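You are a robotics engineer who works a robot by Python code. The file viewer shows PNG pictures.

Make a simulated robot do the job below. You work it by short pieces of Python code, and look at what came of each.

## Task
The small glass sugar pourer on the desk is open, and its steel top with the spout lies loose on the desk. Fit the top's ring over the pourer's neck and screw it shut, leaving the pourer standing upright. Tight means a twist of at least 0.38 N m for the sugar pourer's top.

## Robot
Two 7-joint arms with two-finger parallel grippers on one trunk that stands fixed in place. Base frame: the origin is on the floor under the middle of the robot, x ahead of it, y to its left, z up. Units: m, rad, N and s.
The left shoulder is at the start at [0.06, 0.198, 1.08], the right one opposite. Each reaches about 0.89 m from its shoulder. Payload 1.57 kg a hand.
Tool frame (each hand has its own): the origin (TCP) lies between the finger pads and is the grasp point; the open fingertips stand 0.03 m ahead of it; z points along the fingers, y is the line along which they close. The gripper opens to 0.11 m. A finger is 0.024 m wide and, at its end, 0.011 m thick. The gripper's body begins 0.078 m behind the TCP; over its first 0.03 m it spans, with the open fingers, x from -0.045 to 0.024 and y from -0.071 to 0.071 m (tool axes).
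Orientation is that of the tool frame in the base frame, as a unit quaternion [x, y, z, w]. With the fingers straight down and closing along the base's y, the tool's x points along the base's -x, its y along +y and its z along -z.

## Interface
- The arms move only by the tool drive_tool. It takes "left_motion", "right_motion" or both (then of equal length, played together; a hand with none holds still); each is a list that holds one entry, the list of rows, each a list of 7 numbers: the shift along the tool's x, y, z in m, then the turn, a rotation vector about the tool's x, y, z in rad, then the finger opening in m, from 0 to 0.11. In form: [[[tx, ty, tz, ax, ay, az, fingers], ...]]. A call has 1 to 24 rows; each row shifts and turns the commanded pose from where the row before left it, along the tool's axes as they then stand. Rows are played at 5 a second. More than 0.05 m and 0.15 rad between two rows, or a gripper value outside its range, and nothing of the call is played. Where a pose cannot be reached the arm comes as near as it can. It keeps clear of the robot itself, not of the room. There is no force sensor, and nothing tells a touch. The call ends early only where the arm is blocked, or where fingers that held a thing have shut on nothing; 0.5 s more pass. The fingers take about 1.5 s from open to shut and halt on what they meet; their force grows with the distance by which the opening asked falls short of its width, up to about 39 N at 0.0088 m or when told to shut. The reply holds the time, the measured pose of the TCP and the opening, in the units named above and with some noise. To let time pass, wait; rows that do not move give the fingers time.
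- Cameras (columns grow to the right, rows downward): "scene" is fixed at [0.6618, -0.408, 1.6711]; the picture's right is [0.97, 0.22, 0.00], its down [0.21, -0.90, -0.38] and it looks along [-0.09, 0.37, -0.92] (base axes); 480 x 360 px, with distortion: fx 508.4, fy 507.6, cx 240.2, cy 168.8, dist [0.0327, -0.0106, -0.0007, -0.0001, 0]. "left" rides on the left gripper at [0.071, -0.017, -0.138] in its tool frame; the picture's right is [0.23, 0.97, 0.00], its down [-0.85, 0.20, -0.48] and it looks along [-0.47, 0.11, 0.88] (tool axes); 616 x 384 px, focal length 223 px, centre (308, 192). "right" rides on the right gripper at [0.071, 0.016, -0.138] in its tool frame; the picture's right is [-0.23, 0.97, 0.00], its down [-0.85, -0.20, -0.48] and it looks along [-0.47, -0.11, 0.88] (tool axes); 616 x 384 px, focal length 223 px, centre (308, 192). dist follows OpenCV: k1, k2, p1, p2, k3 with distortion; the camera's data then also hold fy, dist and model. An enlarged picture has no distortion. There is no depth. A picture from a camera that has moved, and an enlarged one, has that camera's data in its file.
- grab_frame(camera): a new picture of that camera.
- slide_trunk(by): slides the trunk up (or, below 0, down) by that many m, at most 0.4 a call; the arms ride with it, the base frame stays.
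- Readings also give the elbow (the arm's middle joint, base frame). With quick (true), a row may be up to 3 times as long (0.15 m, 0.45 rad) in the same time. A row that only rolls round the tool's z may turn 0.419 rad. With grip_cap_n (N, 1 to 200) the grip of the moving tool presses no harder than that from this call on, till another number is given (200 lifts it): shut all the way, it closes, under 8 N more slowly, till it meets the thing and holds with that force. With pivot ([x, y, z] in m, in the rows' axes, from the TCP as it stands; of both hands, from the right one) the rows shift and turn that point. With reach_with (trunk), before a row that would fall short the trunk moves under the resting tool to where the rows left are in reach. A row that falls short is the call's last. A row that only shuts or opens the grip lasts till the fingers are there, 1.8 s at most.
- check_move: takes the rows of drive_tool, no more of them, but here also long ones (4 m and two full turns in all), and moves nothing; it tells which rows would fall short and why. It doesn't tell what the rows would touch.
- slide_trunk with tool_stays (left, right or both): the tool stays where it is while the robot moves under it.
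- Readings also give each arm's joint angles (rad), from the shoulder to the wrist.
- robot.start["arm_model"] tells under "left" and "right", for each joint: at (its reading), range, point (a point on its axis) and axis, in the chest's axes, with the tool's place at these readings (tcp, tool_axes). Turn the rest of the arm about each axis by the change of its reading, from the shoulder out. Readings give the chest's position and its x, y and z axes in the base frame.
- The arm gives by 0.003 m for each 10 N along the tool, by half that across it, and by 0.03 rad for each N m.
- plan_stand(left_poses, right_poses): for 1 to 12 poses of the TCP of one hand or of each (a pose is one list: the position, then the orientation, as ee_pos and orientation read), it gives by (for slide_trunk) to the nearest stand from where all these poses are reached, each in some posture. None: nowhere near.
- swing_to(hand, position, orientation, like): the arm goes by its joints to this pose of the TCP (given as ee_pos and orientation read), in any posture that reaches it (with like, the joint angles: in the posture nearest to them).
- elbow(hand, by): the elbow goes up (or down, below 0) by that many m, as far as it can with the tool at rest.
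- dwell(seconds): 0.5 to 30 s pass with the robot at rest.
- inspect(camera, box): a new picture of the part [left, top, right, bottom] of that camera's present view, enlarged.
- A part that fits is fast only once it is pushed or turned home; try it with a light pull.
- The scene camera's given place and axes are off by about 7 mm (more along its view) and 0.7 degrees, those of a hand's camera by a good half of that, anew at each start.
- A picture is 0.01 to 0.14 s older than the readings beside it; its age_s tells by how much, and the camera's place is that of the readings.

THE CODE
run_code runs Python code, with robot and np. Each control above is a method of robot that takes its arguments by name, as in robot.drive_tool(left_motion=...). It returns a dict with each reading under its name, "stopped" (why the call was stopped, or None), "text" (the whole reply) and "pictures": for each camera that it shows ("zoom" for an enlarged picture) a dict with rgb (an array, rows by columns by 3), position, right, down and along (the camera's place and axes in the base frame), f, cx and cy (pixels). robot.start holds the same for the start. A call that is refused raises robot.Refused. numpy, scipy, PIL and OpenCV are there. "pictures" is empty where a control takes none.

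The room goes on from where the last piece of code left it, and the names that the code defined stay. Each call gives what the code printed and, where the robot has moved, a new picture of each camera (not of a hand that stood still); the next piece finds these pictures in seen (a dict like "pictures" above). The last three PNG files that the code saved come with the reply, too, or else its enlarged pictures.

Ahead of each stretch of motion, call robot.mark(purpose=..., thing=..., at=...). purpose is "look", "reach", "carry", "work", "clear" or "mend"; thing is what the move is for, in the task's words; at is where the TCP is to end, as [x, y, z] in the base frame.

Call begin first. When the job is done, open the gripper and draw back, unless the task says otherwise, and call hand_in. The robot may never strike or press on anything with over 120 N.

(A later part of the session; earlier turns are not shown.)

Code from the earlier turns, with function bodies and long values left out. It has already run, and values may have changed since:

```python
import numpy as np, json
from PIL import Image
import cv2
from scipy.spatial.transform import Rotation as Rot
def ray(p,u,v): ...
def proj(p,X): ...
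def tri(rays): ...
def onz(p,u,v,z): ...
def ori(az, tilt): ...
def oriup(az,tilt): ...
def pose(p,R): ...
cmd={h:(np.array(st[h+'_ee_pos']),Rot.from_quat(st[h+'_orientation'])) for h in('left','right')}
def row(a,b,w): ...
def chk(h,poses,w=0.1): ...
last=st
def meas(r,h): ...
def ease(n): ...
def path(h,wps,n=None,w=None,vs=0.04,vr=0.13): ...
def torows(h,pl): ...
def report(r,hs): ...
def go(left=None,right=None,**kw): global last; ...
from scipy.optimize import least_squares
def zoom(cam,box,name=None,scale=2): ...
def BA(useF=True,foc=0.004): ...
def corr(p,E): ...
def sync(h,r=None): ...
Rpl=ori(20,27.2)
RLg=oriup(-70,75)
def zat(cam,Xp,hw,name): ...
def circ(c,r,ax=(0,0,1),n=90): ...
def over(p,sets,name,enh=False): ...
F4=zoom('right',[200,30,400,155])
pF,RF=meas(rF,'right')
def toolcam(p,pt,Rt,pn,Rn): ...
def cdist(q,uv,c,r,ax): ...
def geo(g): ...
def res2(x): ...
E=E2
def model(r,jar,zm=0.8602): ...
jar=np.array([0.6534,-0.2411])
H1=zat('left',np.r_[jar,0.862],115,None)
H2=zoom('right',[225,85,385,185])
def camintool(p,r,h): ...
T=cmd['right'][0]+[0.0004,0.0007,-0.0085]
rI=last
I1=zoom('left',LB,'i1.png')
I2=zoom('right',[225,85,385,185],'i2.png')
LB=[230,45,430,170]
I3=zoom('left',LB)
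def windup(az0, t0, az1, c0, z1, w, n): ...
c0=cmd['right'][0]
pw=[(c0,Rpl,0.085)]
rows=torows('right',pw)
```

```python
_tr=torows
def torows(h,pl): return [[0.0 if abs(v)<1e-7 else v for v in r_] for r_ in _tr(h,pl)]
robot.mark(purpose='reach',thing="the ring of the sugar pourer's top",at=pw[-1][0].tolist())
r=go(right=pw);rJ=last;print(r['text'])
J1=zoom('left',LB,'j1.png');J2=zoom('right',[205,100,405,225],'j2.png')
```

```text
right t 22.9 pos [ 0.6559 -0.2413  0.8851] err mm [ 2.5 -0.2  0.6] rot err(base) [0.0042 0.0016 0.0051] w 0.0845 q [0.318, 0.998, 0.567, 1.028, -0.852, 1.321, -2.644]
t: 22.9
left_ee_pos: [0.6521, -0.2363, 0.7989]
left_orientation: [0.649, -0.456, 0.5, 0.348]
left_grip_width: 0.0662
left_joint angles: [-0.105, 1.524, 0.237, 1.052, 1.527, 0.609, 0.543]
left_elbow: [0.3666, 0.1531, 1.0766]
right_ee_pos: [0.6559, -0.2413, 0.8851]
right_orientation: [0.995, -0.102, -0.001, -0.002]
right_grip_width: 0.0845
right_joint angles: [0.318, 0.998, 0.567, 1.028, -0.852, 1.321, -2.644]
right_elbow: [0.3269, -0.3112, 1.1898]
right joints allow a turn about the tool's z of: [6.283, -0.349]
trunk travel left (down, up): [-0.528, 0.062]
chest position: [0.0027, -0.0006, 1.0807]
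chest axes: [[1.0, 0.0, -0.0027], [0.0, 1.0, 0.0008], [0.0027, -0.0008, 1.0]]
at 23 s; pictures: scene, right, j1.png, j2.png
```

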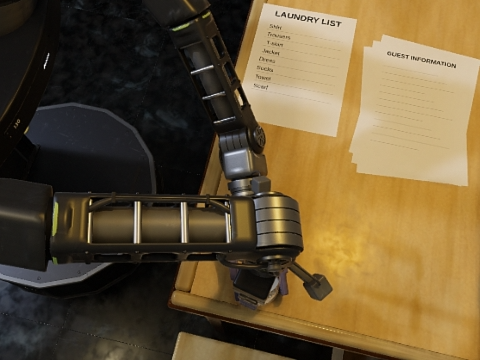

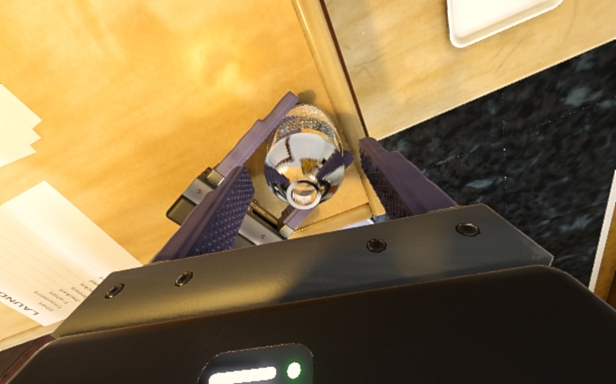

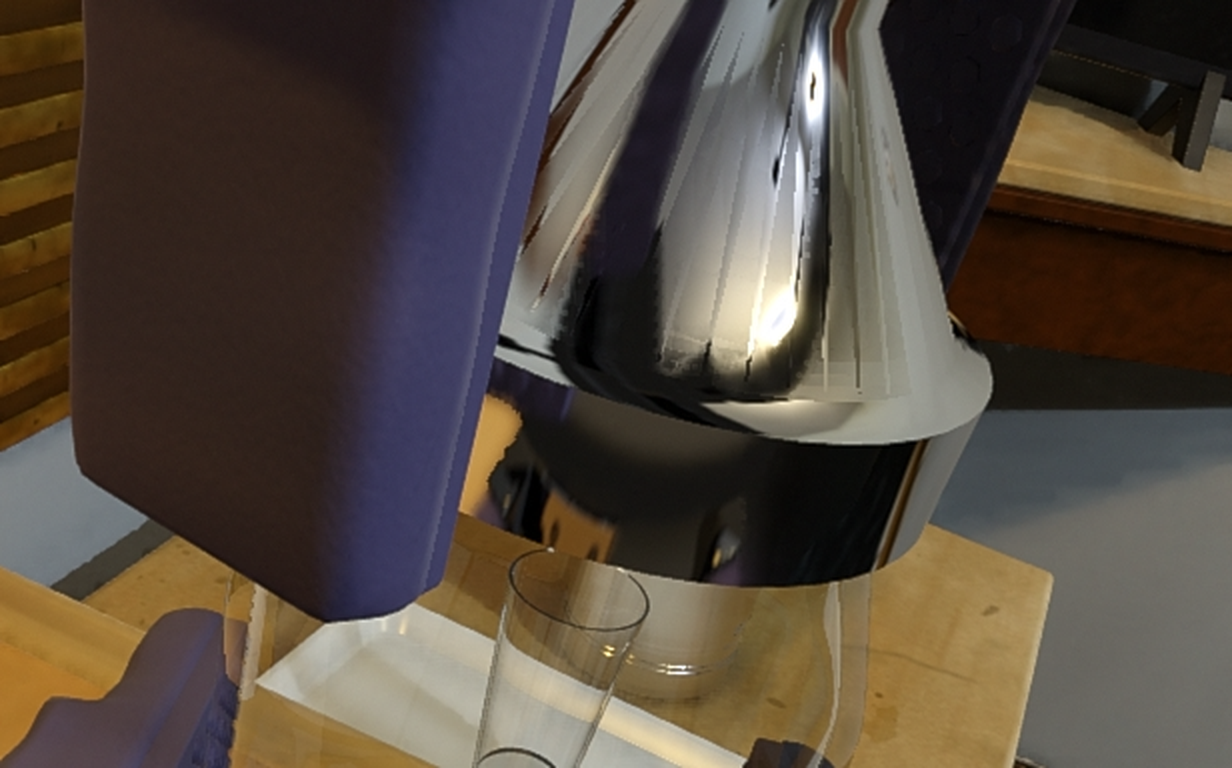

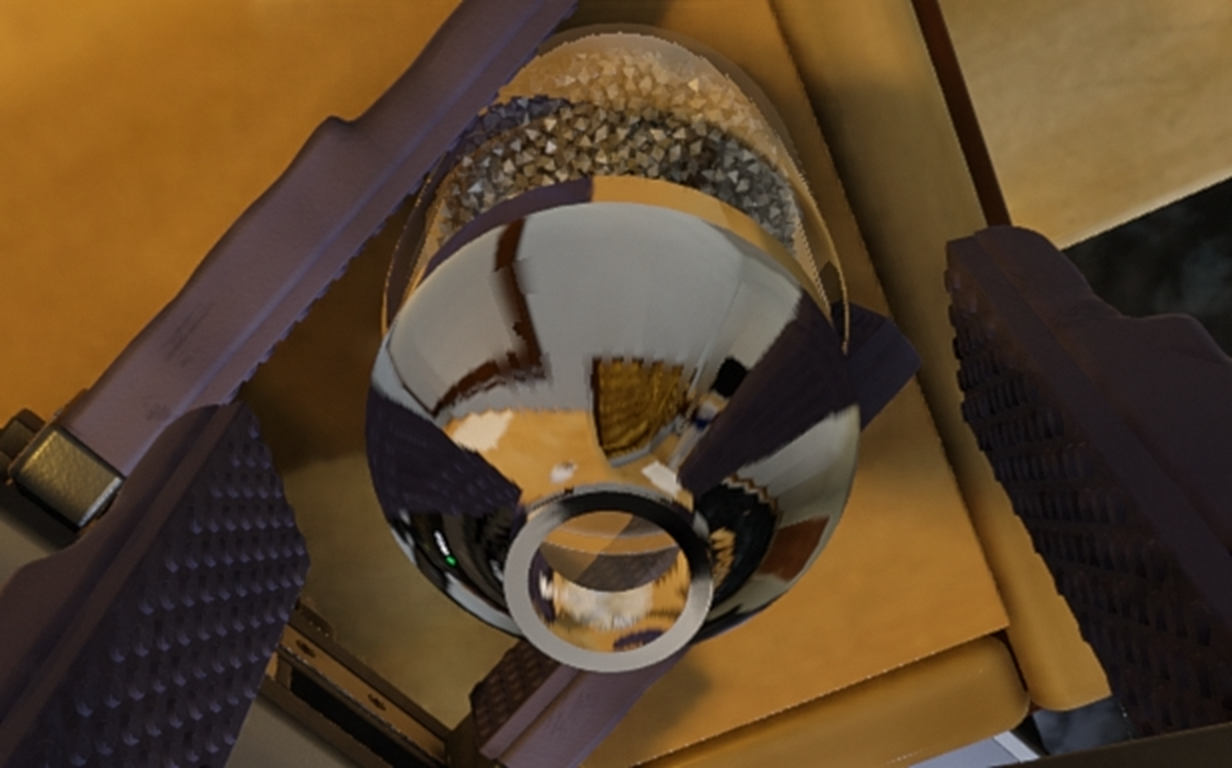

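```python
def intool(p):
    # right-camera picture expressed in tool axes (fixed mount, from the fitted view)
    q=corr(F4,E);o=dict(p);o['f']=p['f']*(1+E[2,6]);o['position']=RF.inv().apply(q['position']-pF)
    for k in('right','down','along'): o[k]=RF.inv().apply(q[k])
    return o
def fit_top(obs,c0,sg=1,tilt=0.05):
    def f(x):
        ax=np.array([x[3],x[4],sg]);ax=ax/np.linalg.norm(ax);c=x[:3]
        G_={'bot':(c,0.0291,ax),'top':(c+ax*0.0121,0.0291,ax),'sp':(c+ax*0.0447,0.0102,ax)}
        return np.concatenate([cdist(q,uv,*G_[k])/0.0002 for q,k,uv in obs]+[x[3:]/tilt])
    s=least_squares(f,np.r_[c0,0,0],x_scale=0.003);return s.x.round(4),round(2*s.cost,1)
oR=[('bot',[(610,175),(520,195),(450,238),(700,193),(770,238)]),('top',[(600,201),(500,226),(420,285),(375,370),(368,460),(410,565),(480,622),(700,219),(790,278),(855,380),(850,490),(790,585),(730,626)]),('sp',[(503,585),(530,515),(605,489),(680,510),(714,578),(685,645),(610,673),(535,648)])]
oL=[('bot',[(460,512),(520,538),(640,573),(720,585),(800,586),(870,572),(915,542)]),('top',[(495,357),(560,384),(760,435),(850,445),(930,437),(980,410),(992,380)])]
print('tool',fit_top([(intool(J2),k,uv) for k,uv in oR],[0,0,0.03],-1))
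print('R',fit_top([(corr(J2,E),k,uv) for k,uv in oR],np.r_[jar,0.855]))
print('L',fit_top([(corr(J1,E),k,uv) for k,uv in oL],np.r_[jar,0.855]))
print('both',fit_top([(corr(J2,E),k,uv) for k,uv in oR]+[(corr(J1,E),k,uv) for k,uv in oL],np.r_[jar,0.855]))
print(camintool(J2,rJ,'right')[0])
```

```text
tool (array([-0.0015,  0.0002,  0.0311,  0.0099,  0.0105]), np.float64(27.4))
R (array([ 0.6542, -0.2396,  0.8544,  0.0119, -0.0124]), np.float64(27.3))
L (array([ 0.6527, -0.2422,  0.8535, -0.003 ,  0.0104]), np.float64(1.4))
both (array([ 0.6537, -0.2395,  0.8536,  0.0098, -0.0157]), np.float64(205.5))
[ 0.06960028  0.01613147 -0.13942911]
at 23 s; pictures: none, as the robot has not moved
```

```python
BGB=[60,0,260,125];SUB=[250,160,366,232]
def gray(p): 
    g_=cv2.GaussianBlur(cv2.cvtColor(p['rgb'],cv2.COLOR_RGB2GRAY).astype(np.float32),(0,0),1.0);return g_
def shift(a,b,box):
    l,t,r_,b_=box;T_=gray(a)[t:b_,l:r_];m=cv2.matchTemplate(gray(b),T_,cv2.TM_CCOEFF_NORMED);y,x=np.unravel_index(m.argmax(),m.shape)
    W=np.array([[1,0,x],[0,1,y]],np.float32)
    try: _,W=cv2.findTransformECC(T_,gray(b),W,cv2.MOTION_TRANSLATION,(3,60,1e-5))
    except Exception: pass
    return np.array([W[0,2]-l,W[1,2]-t]).round(2),round(float(m.max()),2)
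bg_ref=zoom('left',BGB,'bg0.png');su_ref=zoom('left',SUB)
def monitor(name=None):
    a=zoom('left',BGB);b=zoom('left',SUB);c=zoom('left',LB,name)
    s1=shift(bg_ref,a,(60,40,500,170));s2=shift(J1,c,(490,265,560,330))
    print('  bg',s1,'table corner',s2,'rad',round(s2[0][0]/c['f'],4),'sugar',shift(su_ref,b,(200,120,400,280)),'left yaw',(meas(last,'left')[1]*meas(rJ,'left')[1].inv()).as_rotvec().round(4))
    return c
K=cmd['right'][0]+[-0.0013,0.0003,-0.0015]
robot.mark(purpose='reach',thing="the ring of the sugar pourer's top",at=K.tolist())
r=go(right=[(K,ori(168,0),0.075),(K,ori(168,0),0.0)],grip_cap_n=15);K1=monitor('k1.png')
az=168.
def screw(deg,dz,n=None,**kw):
    global az
    n=n or int(np.ceil(abs(deg)/8.3));p0=cmd['right'][0]
    robot.mark(purpose='work',thing="screw the sugar pourer's top shut",at=(p0+[0,0,-dz]).tolist())
    r=go(right=[(p0+[0,0,-dz*s_],ori(az-deg*s_,0),0.0) for s_ in np.arange(1,n+1)/n],**kw);az-=deg;return r
r=screw(99,0.002);K2=monitor('k2.png')
```

```text
right t 25.2 pos [ 0.6538 -0.2406  0.8836] err mm [1.7 0.2 0.6] rot err(base) [ 0.0002  0.002  -0.003 ] w 0.0565 q [0.319, 0.991, 0.564, 1.045, -0.852, 1.311, -2.627]
  bg (array([ 0.23, -0.32], dtype=float32), 1.0) table corner (array([ 0.1 , -0.07], dtype=float32), 1.0) rad 1e-04 sugar (array([0.01, 0.  ], dtype=float32), 0.96) left yaw [0. 0. 0.]
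right t 28.2 pos [ 0.6542 -0.2395  0.8834] err mm [2.1 1.3 2.4] rot err(base) [-0.0016 -0.0011 -0.0061] w 0.0561 q [0.18, 0.942, 0.279, 1.045, -0.616, 1.23, -0.986]
  bg (array([-1.55, -0.73], dtype=float32), 0.99) table corner (array([ -21.15, -243.05], dtype=float32), 0.89) rad -0.0309 sugar (array([ 0.05, -0.05], dtype=float32), 0.9) left yaw [0. 0. 0.]
at 28 s; pictures: scene, right, bg0.png, k1.png, k2.png
```

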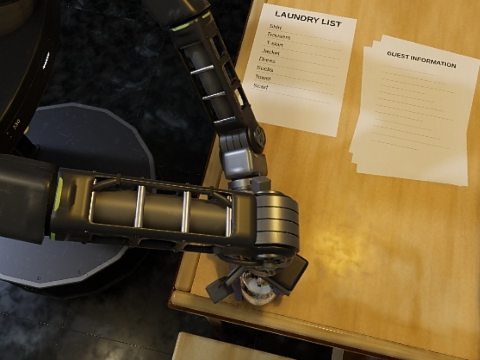

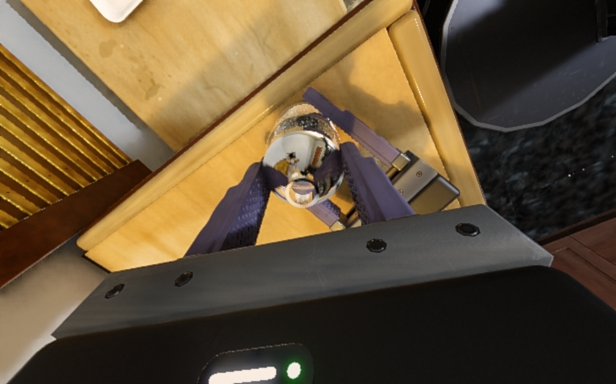

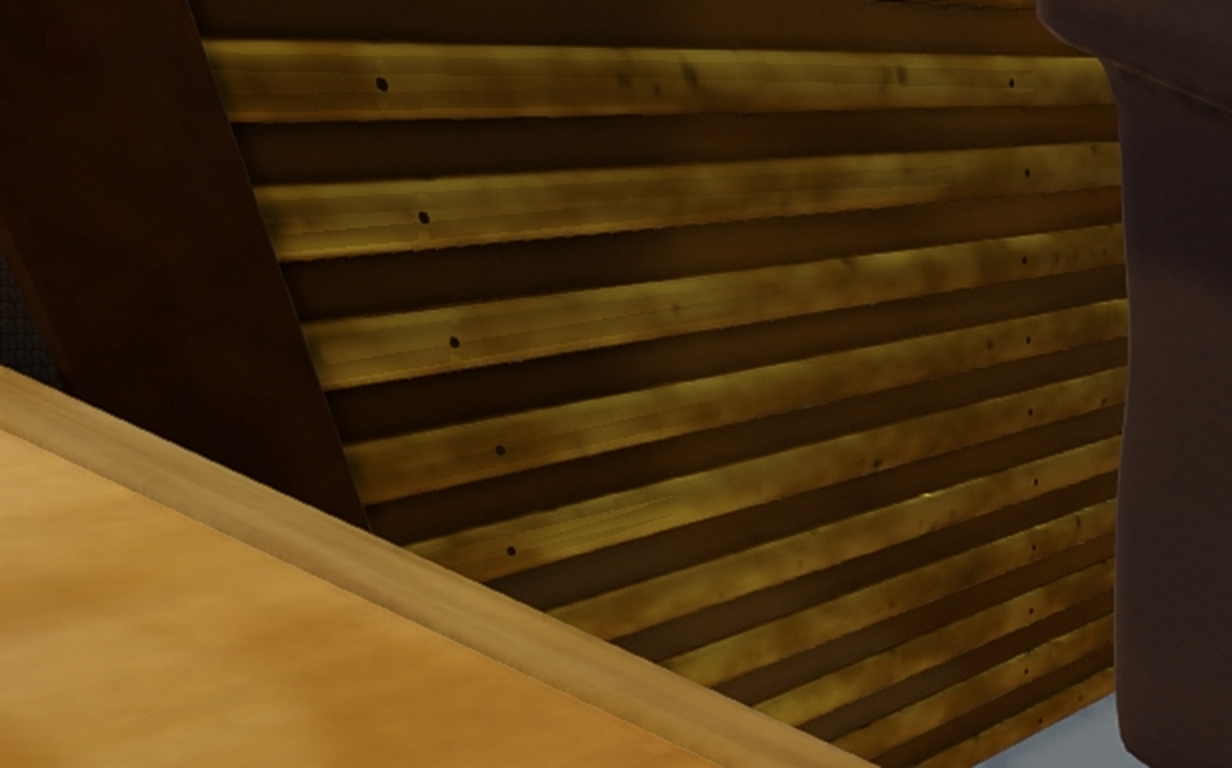

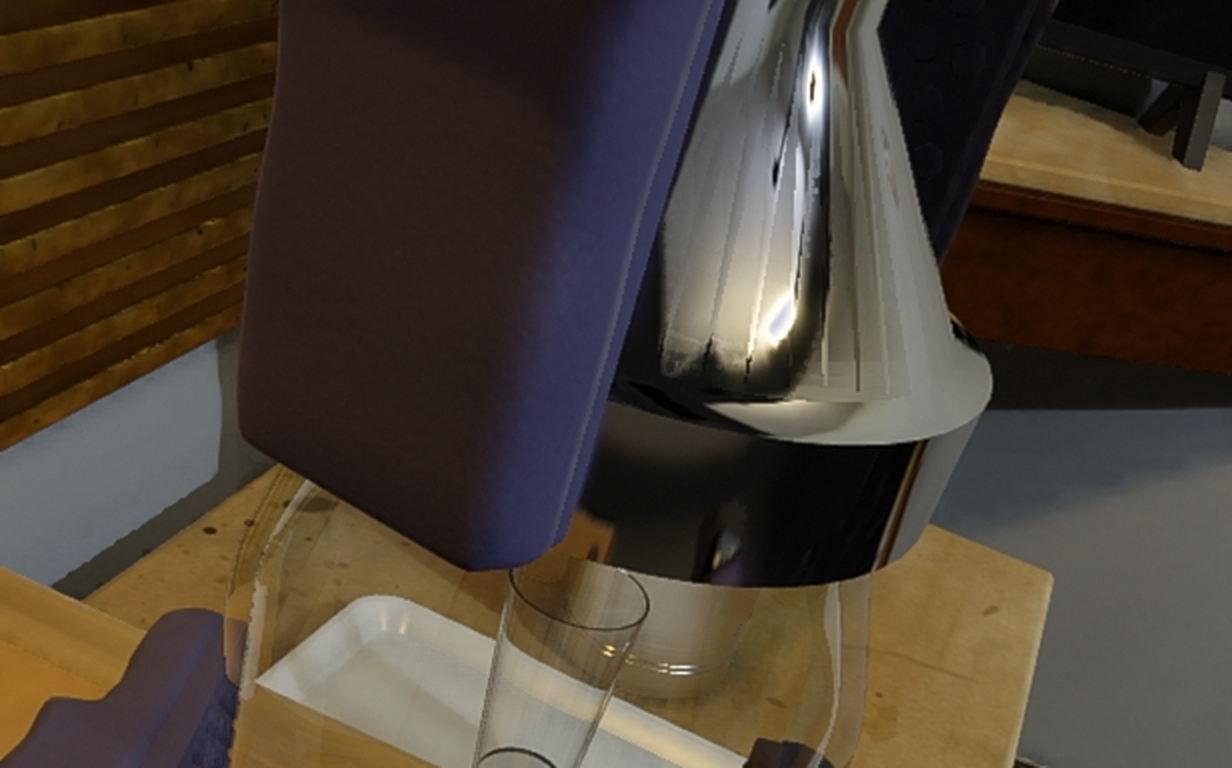

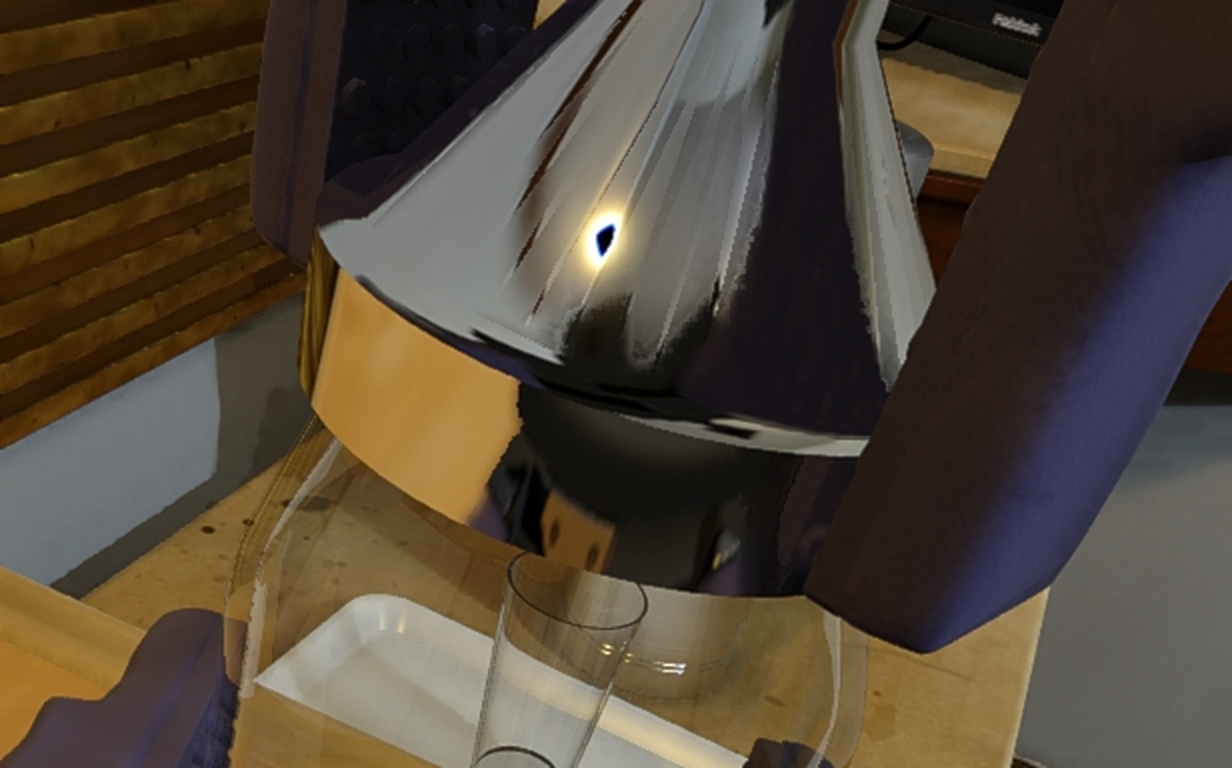

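```python
def monitor(name=None):
    global bgs
    a=zoom('left',BGB);b=zoom('left',SUB);c=zoom('left',LB,name)
    s1=shift(bg_ref,a,(60,40,400,170));bgs=s1[0]
    print('  bg',s1,'glass',shift(J1,c,(100,290,240,380)),'sugar',shift(su_ref,b,(200,120,400,280)),'left cam yaw',round(float(np.arctan2(c['along'][1],c['along'][0])-np.arctan2(J1['along'][1],J1['along'][0])),4),'left',last['left_ee_pos'],last['left_orientation'],last['left_joint angles'])
    return c
r=screw(99,0.0007);K3=monitor('k3.png')
```

```text
right t 30.9 pos [ 0.6525 -0.2406  0.8826] err mm [0.4 0.2 2.3] rot err(base) [-0.003  -0.0033 -0.0047] w 0.0561 q [0.03, 0.927, -0.012, 1.047, -0.375, 1.175, 0.635]
  bg (array([-0.74, -0.09], dtype=float32), 0.98) glass (array([-0.28, -2.44], dtype=float32), 0.81) sugar (array([ 0.08, -0.05], dtype=float32), 0.82) left cam yaw -0.001 left [0.6509, -0.2369, 0.7998] [0.649, -0.456, 0.5, 0.348] [-0.105, 1.524, 0.236, 1.052, 1.525, 0.611, 0.546]
at 31 s; pictures: scene, right, k3.png
```

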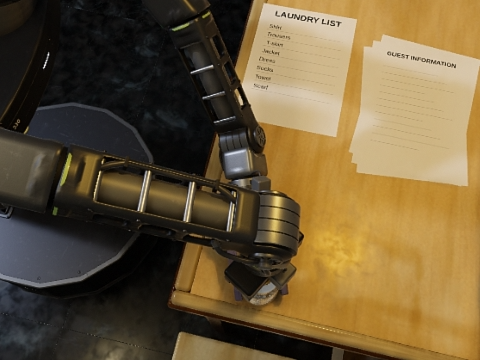

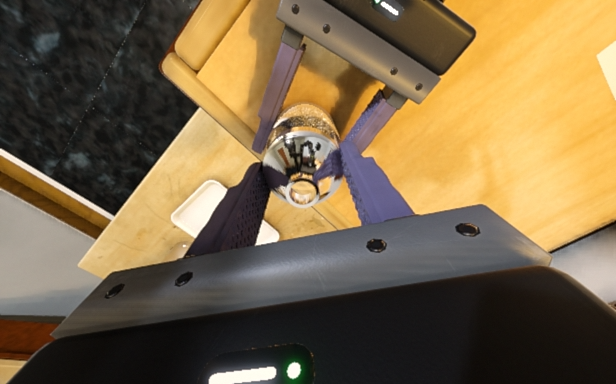

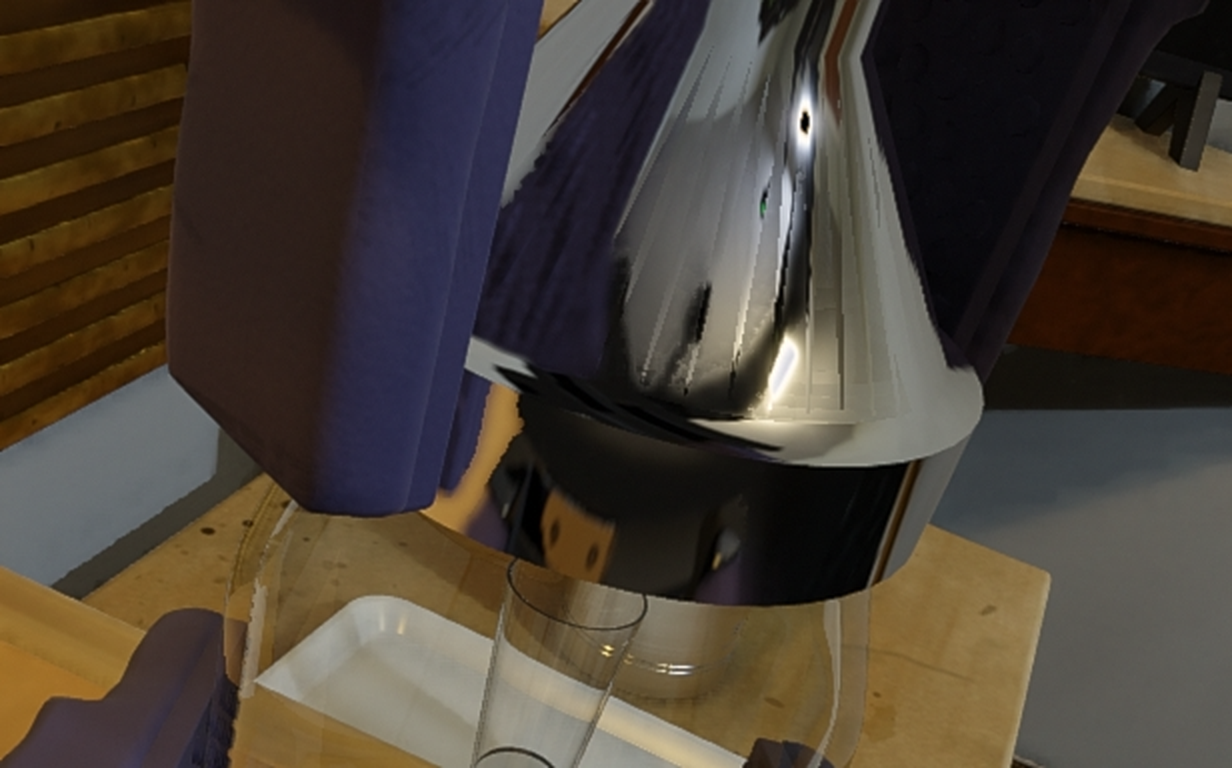

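```python
r=screw(66,0.0003);K4=monitor('k4.png')
if abs(bgs[0])<3:
    r=screw(58,0.0003);K5=monitor('k5.png')
print(r['text'])
```

```text
right t 32.8 pos [ 0.6522 -0.2392  0.8814] err mm [0.1 1.6 1.4] rot err(base) [-0.0045 -0.004   0.0141] w 0.0562 q [-0.086, 0.934, -0.236, 1.054, -0.18, 1.148, 1.681]
  bg (array([-14.72,  -3.57], dtype=float32), 0.96) glass (array([-1.88, -7.35], dtype=float32), 0.76) sugar (array([ 0.73, -0.77], dtype=float32), 0.83) left cam yaw -0.0165 left [0.6517, -0.2362, 0.7994] [0.646, -0.46, 0.497, 0.352] [-0.11, 1.524, 0.223, 1.042, 1.503, 0.623, 0.574]
t: 32.8
left_ee_pos: [0.6517, -0.2362, 0.7994]
left_orientation: [0.646, -0.46, 0.497, 0.352]
left_grip_width: 0.0662
left_joint angles: [-0.11, 1.524, 0.223, 1.042, 1.503, 0.623, 0.574]
left_elbow: [0.3684, 0.1532, 1.0755]
right_ee_pos: [0.6522, -0.2392, 0.8814]
right_orientation: [0.738, 0.674, 0.0, 0.003]
right_grip_width: 0.0562
right_joint angles: [-0.086, 0.934, -0.236, 1.054, -0.18, 1.148, 1.681]
right_elbow: [0.3319, -0.2393, 1.2318]
right joints allow a turn about the tool's z of: [1.571, -5.061]
trunk travel left (down, up): [-0.528, 0.062]
chest position: [0.0026, -0.0002, 1.0804]
chest axes: [[1.0, 0.0001, -0.0025], [-0.0001, 1.0, 0.0005], [0.0025, -0.0005, 1.0]]
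at 33 s; pictures: scene, right, k4.png
```

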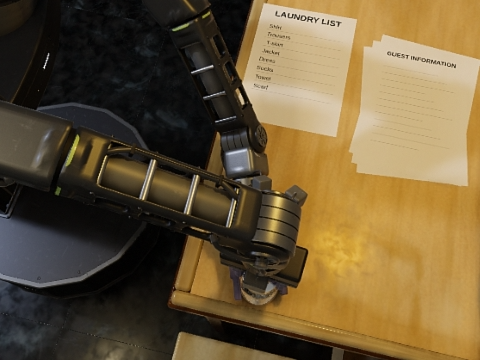

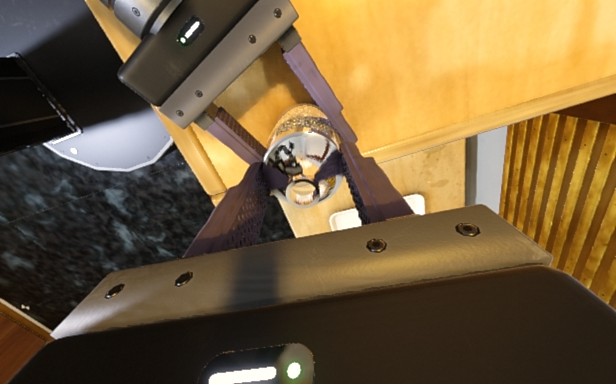

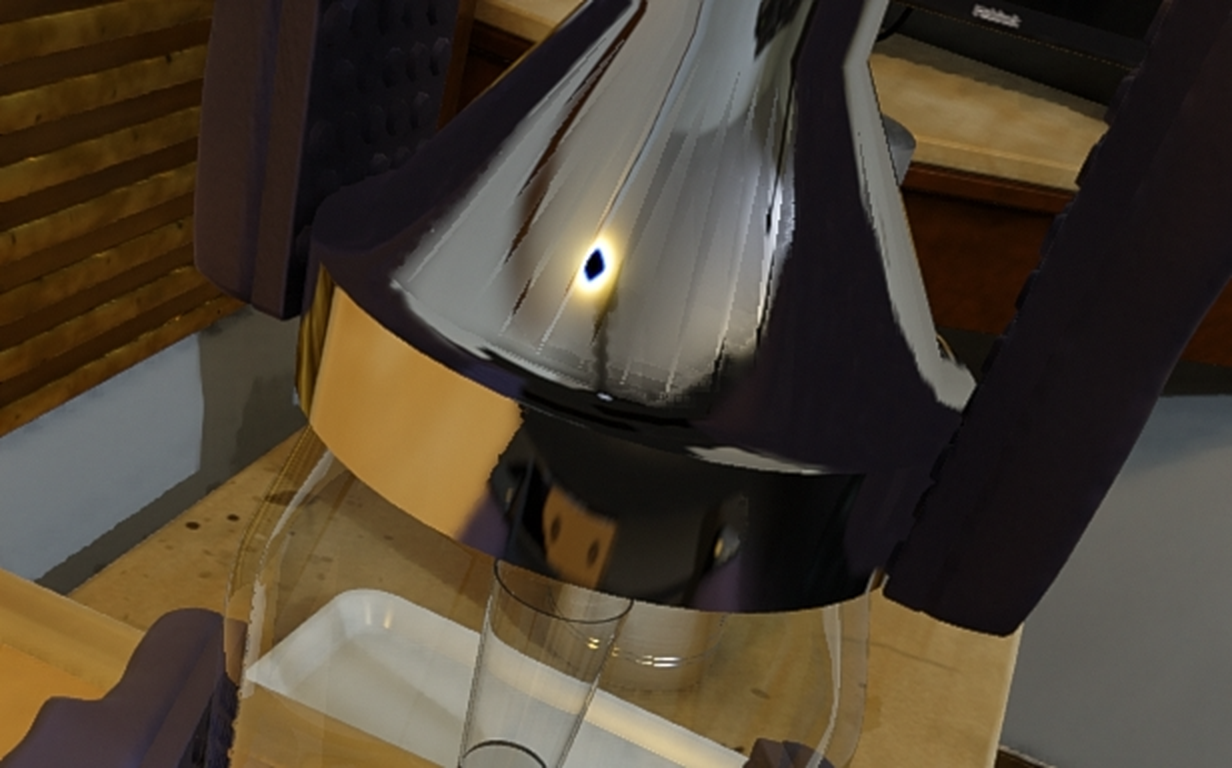

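```python
def edge(p,cols=range(378,398)):
    g_=p['rgb'][...,0].astype(float);out=[]
    for c in cols:
        col=g_[280:325,c];d=np.diff(col);i=d.argmax();w=np.clip(d[i-2:i+3],0,None);out.append(280.5+(w*np.arange(i-2,i+3)).sum()/w.sum())
    return np.mean(out)
print([round(edge(p),2) for p in (J1,K1,K2,K3,K4)])
# full rotation of the left camera from background features
def camrot(a,b,mask):
    ga=cv2.cvtColor(a['rgb'],cv2.COLOR_RGB2GRAY);gb=cv2.cvtColor(b['rgb'],cv2.COLOR_RGB2GRAY)
    out=[]
    for bx in mask:
        s_,q=shift(a,b,bx);c=np.array([(bx[0]+bx[2])/2,(bx[1]+bx[3])/2])
        d0=ray(a,*c)[1];d1=ray(a,*(c+s_))[1];out.append((round(float(np.arctan2(d0[1],d0[0])-np.arctan2(d1[1],d1[0])),4),q))
    return out
bgn=zoom('left',BGB);print(camrot(bg_ref,bgn,[(60,10,260,120),(120,120,300,260),(300,10,480,120)]))
```

```text
[np.float64(293.05), np.float64(293.23), np.float64(298.04), np.float64(302.46), np.float64(305.69)]
[(-0.011, 0.98), (-0.0131, 0.96), (-0.0117, 0.97)]
at 33 s; pictures: 101_zoom.png
```

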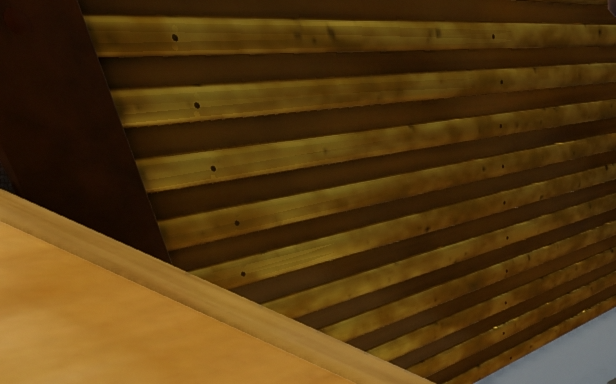

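```python
r=screw(8,0.0,n=4);K5=monitor('k5.png');print(edge(K5))
bgn=zoom('left',BGB);print(camrot(bg_ref,bgn,[(60,10,260,120),(120,120,300,260),(300,10,480,120)]))
```

```text
right t 34.2 pos [ 0.6531 -0.2393  0.8818] err mm [1.  1.5 1.8] rot err(base) [ 0.0056 -0.0007  0.0034] w 0.0568 q [-0.098, 0.937, -0.262, 1.056, -0.148, 1.145, 1.815]
  bg (array([-9.5 , -1.52], dtype=float32), 0.97) glass (array([-1.72, -3.72], dtype=float32), 0.79) sugar (array([ 219.31, -105.56], dtype=float32), 0.61) left cam yaw -0.0099 left [0.6502, -0.2367, 0.8] [0.648, -0.458, 0.498, 0.349] [-0.108, 1.524, 0.232, 1.049, 1.517, 0.614, 0.555]
310.17948015998763
[(-0.0072, 0.98), (-0.009, 0.96), (-0.0071, 0.98)]
at 34 s; pictures: scene, right, k5.png
```

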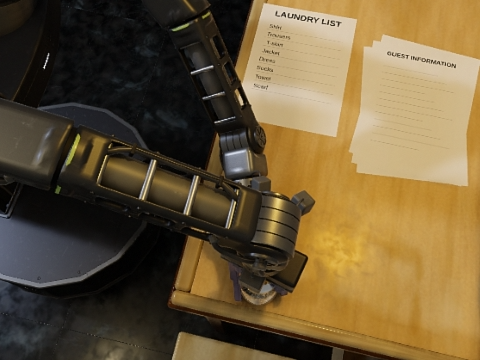

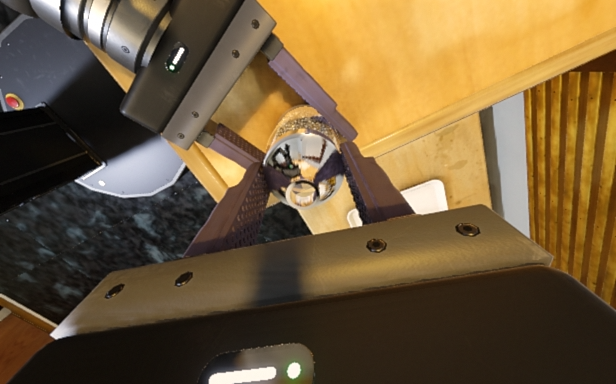

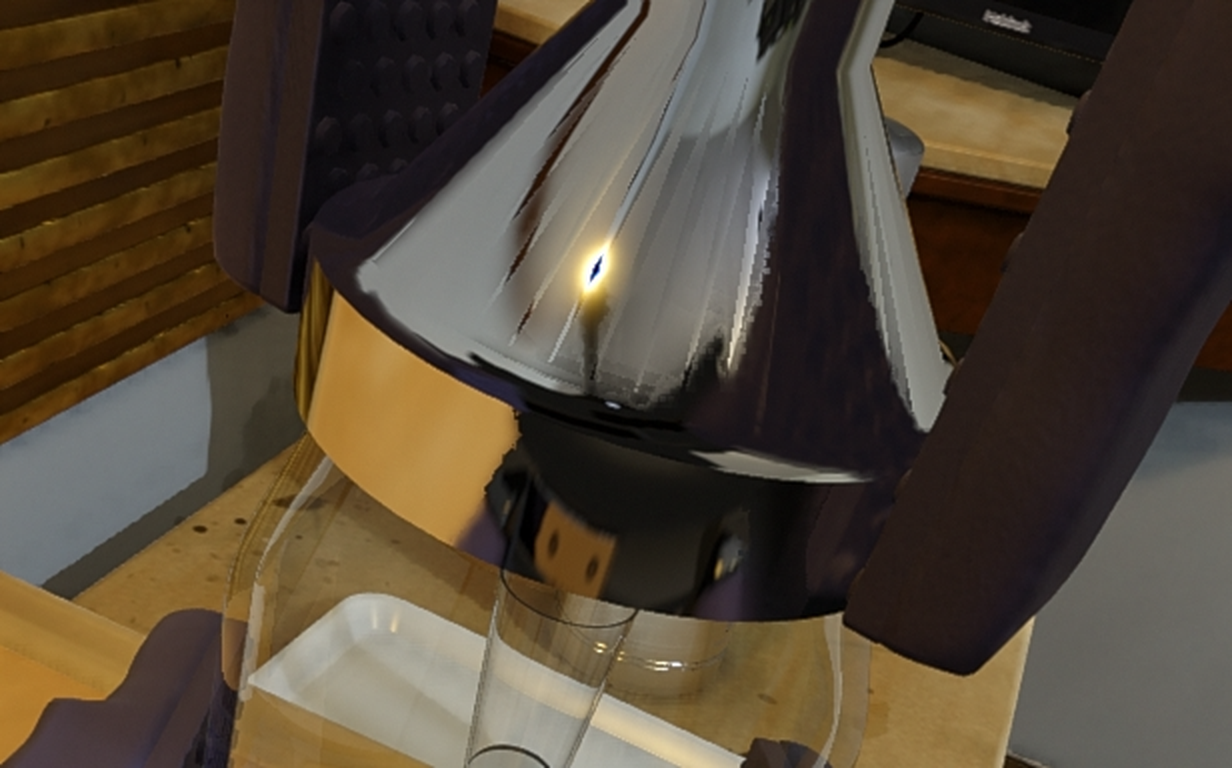

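```python
su2=zoom('left',SUB)
Image.fromarray(np.vstack([su_ref['rgb'],su2['rgb']])).resize((924,1152),Image.LANCZOS).save('cmp.png')
M2=zoom('right',[205,80,405,215],'m2.png')
Image.fromarray(np.dstack([K4['rgb'][...,0],K5['rgb'][...,0],K5['rgb'][...,0]])).resize((1232,768),Image.LANCZOS).save('cmp2.png')
print(last['text'])
```

```text
t: 34.2
left_ee_pos: [0.6502, -0.2367, 0.8]
left_orientation: [0.648, -0.458, 0.498, 0.349]
left_grip_width: 0.0653
left_joint angles: [-0.108, 1.524, 0.232, 1.049, 1.517, 0.614, 0.555]
left_elbow: [0.3684, 0.1532, 1.0755]
right_ee_pos: [0.6531, -0.2393, 0.8818]
right_orientation: [0.787, 0.617, 0.002, -0.002]
right_grip_width: 0.0568
right_joint angles: [-0.098, 0.937, -0.262, 1.056, -0.148, 1.145, 1.815]
right_elbow: [0.3284, -0.2383, 1.2343]
right joints allow a turn about the tool's z of: [1.396, -5.061]
trunk travel left (down, up): [-0.528, 0.062]
chest position: [0.0026, -0.0004, 1.0804]
chest axes: [[1.0, -0.0001, -0.0026], [0.0001, 1.0, 0.0006], [0.0026, -0.0006, 1.0]]
at 34 s; pictures: cmp.png, m2.png, cmp2.png
```

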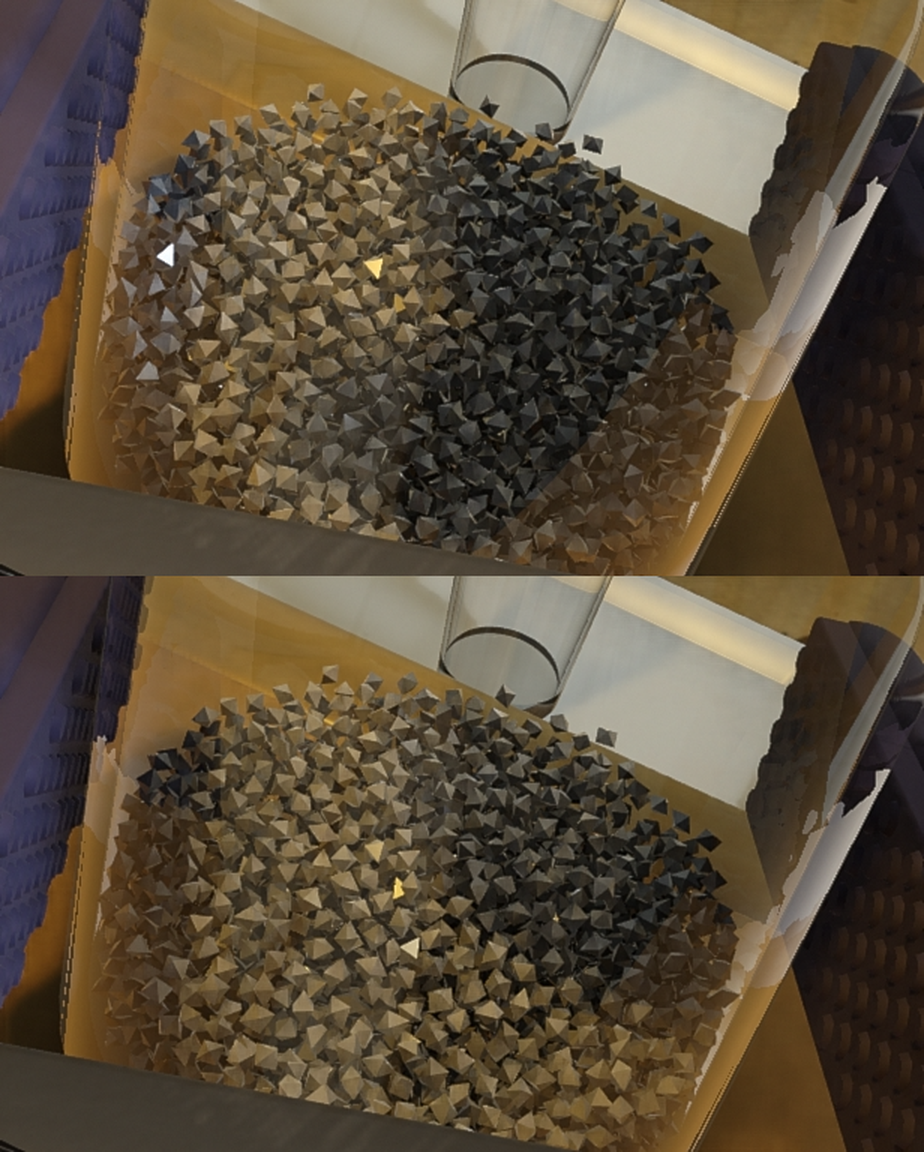

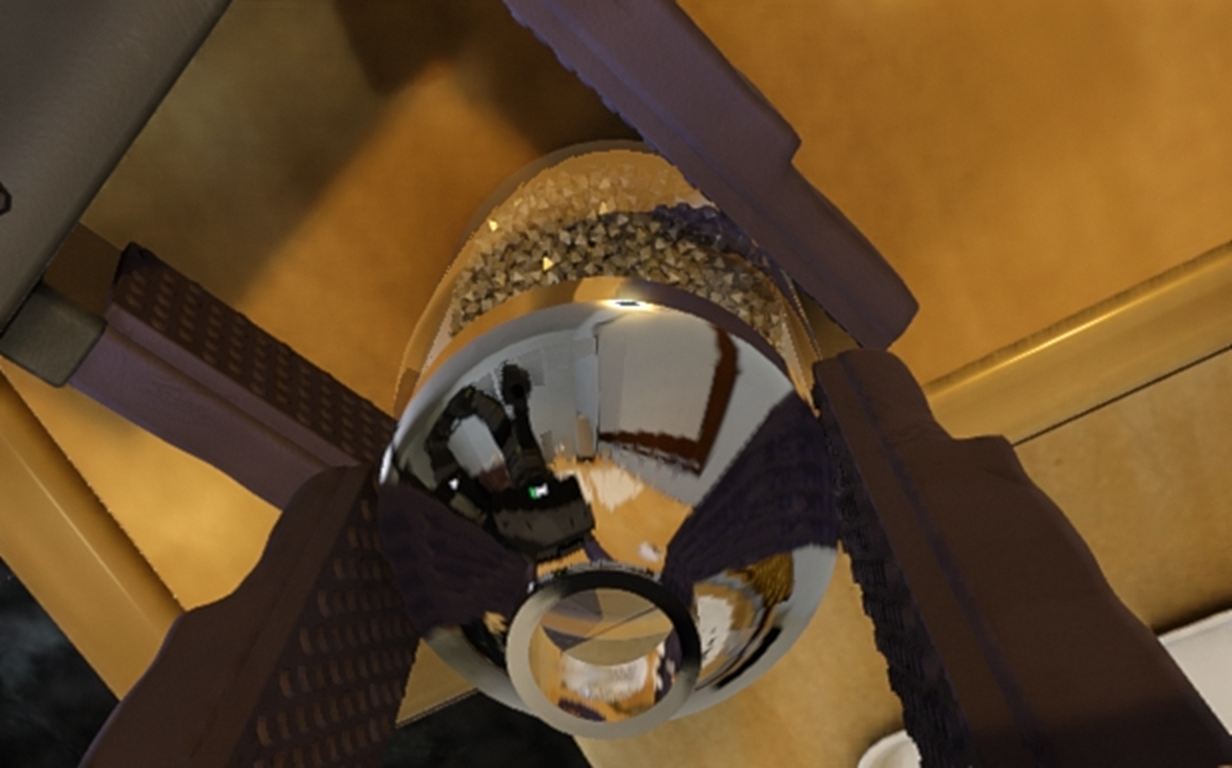

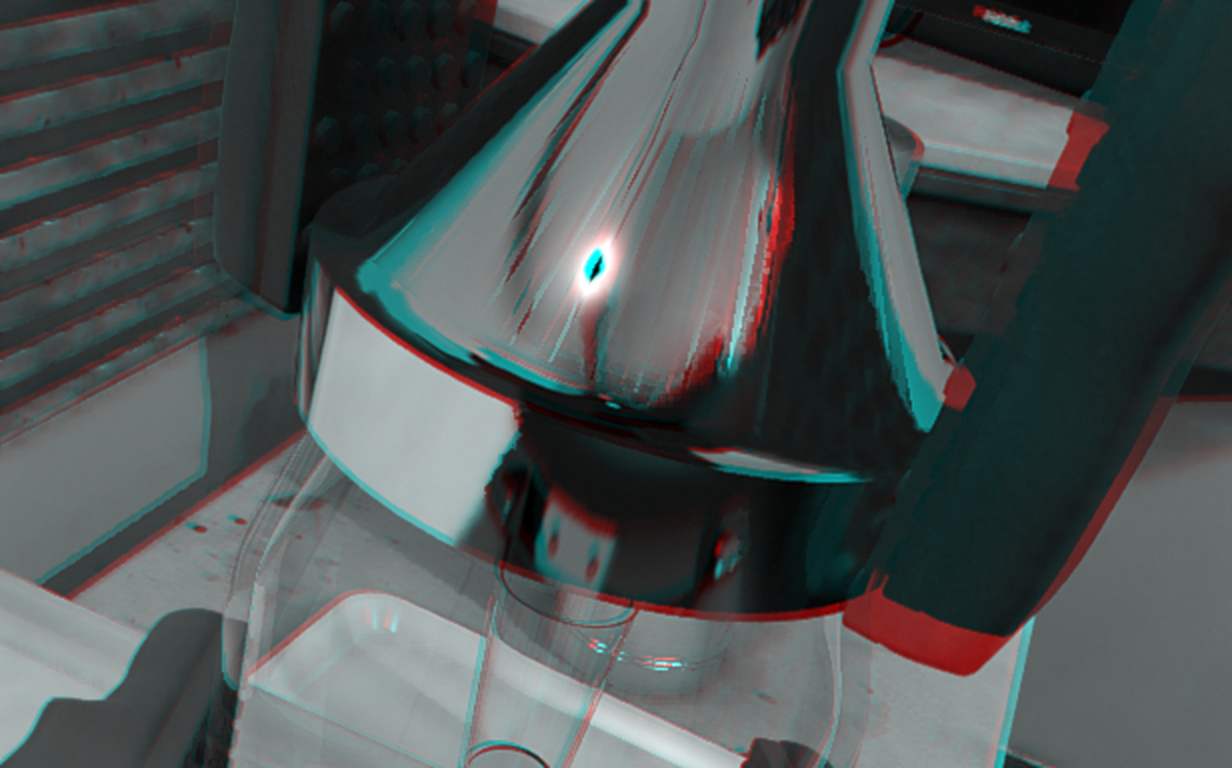

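```python
su_ref=su2
r=screw(1.3,0.0,n=2);K6=monitor('k6.png');print(edge(K6))
bgn=zoom('left',BGB);print(camrot(bg_ref,bgn,[(60,10,260,120),(120,120,300,260),(300,10,480,120)]))
su3=zoom('left',SUB);print(shift(su2,su3,(180,70,300,130)),shift(su2,su3,(160,290,300,340)))
M3=zoom('right',[205,80,405,215]);print('right cam yaw change',np.arctan2(M3['right'][1],M3['right'][0])-np.arctan2(M2['right'][1],M2['right'][0]))
```

```text
right t 34.9 pos [ 0.6534 -0.239   0.8818] err mm [1.3 1.8 1.8] rot err(base) [ 0.0028 -0.0004  0.0145] w 0.0569 q [-0.099, 0.941, -0.265, 1.051, -0.147, 1.15, 1.826]
  bg (array([-14.27,  -2.38], dtype=float32), 0.97) glass (array([-2.36, -5.18], dtype=float32), 0.77) sugar (array([-0.08,  0.25], dtype=float32), 0.98) left cam yaw -0.0125 left [0.6503, -0.2365, 0.8] [0.647, -0.459, 0.497, 0.352] [-0.112, 1.527, 0.225, 1.04, 1.506, 0.621, 0.571]
309.8241749037764
[(-0.0108, 0.98), (-0.0132, 0.96), (-0.0108, 0.97)]
(array([0.2 , 0.33], dtype=float32), 0.97) (array([-0.46,  0.05], dtype=float32), 0.98)
right cam yaw change -0.010287968365050637
at 35 s; pictures: scene, k6.png
```

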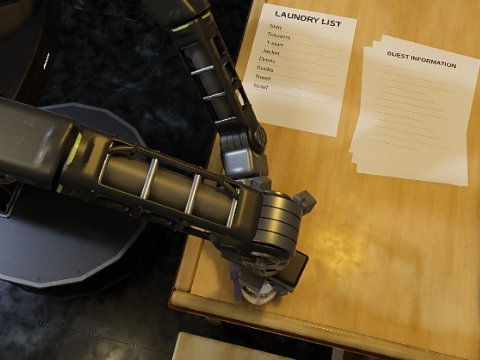

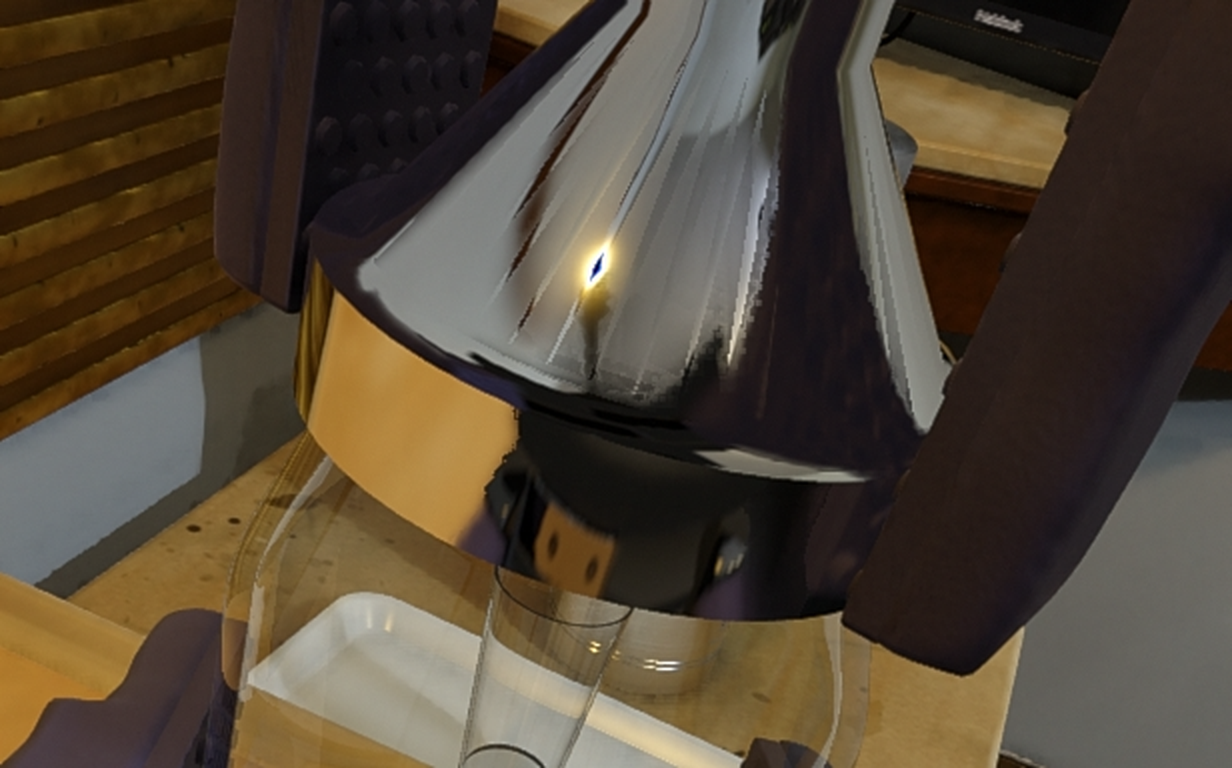

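```python
p0,Rn=cmd['right'];endR=np.array([0.60,-0.28,1.0])
pr=[(p0,Rn,0.085)]+path('right',[(p0+[0,0,0.06],Rn),(endR,Rn)],n=11,w=0.085)
q0=cmd['left'][0];endL=q0-RLg.apply([0,0,0.125])+[0,0,0.015]
pl=[(q0,RLg,0.0)]+[(q0,RLg,0.1)]*5+path('left',[(endL,RLg)],n=6,w=0.1)
t_=robot.check_move(left_motion=[torows('left',pl)],right_motion=[torows('right',pr)])['text'];print(t_)
if t_.startswith('every'):
    robot.mark(purpose='clear',thing="the closed sugar pourer",at=endR.tolist())
    r=go(left=pl,right=pr)
    N1=zat('left',np.r_[jar,0.83],130,'n1.png');N2=zoom('scene',[215,235,315,310],'n2.png')
```

```text
every row is in reach
left t 39.2 pos [ 0.6099 -0.1237  0.8483] err mm [ 0.9 -0.1  0.7] rot err(base) [-0.     -0.0004  0.0006] w 0.1004 q [0.101, 1.161, 0.23, 1.566, 1.583, 0.686, 0.354]
right t 39.2 pos [ 0.6009 -0.2775  1.0012] err mm [0.9 2.5 1.2] rot err(base) [-0.0028  0.0004  0.0032] w 0.085 q [-0.131, 0.616, -0.258, 1.225, -0.213, 1.29, 1.81]
at 39 s; pictures: scene, right, left, n1.png, n2.png
```

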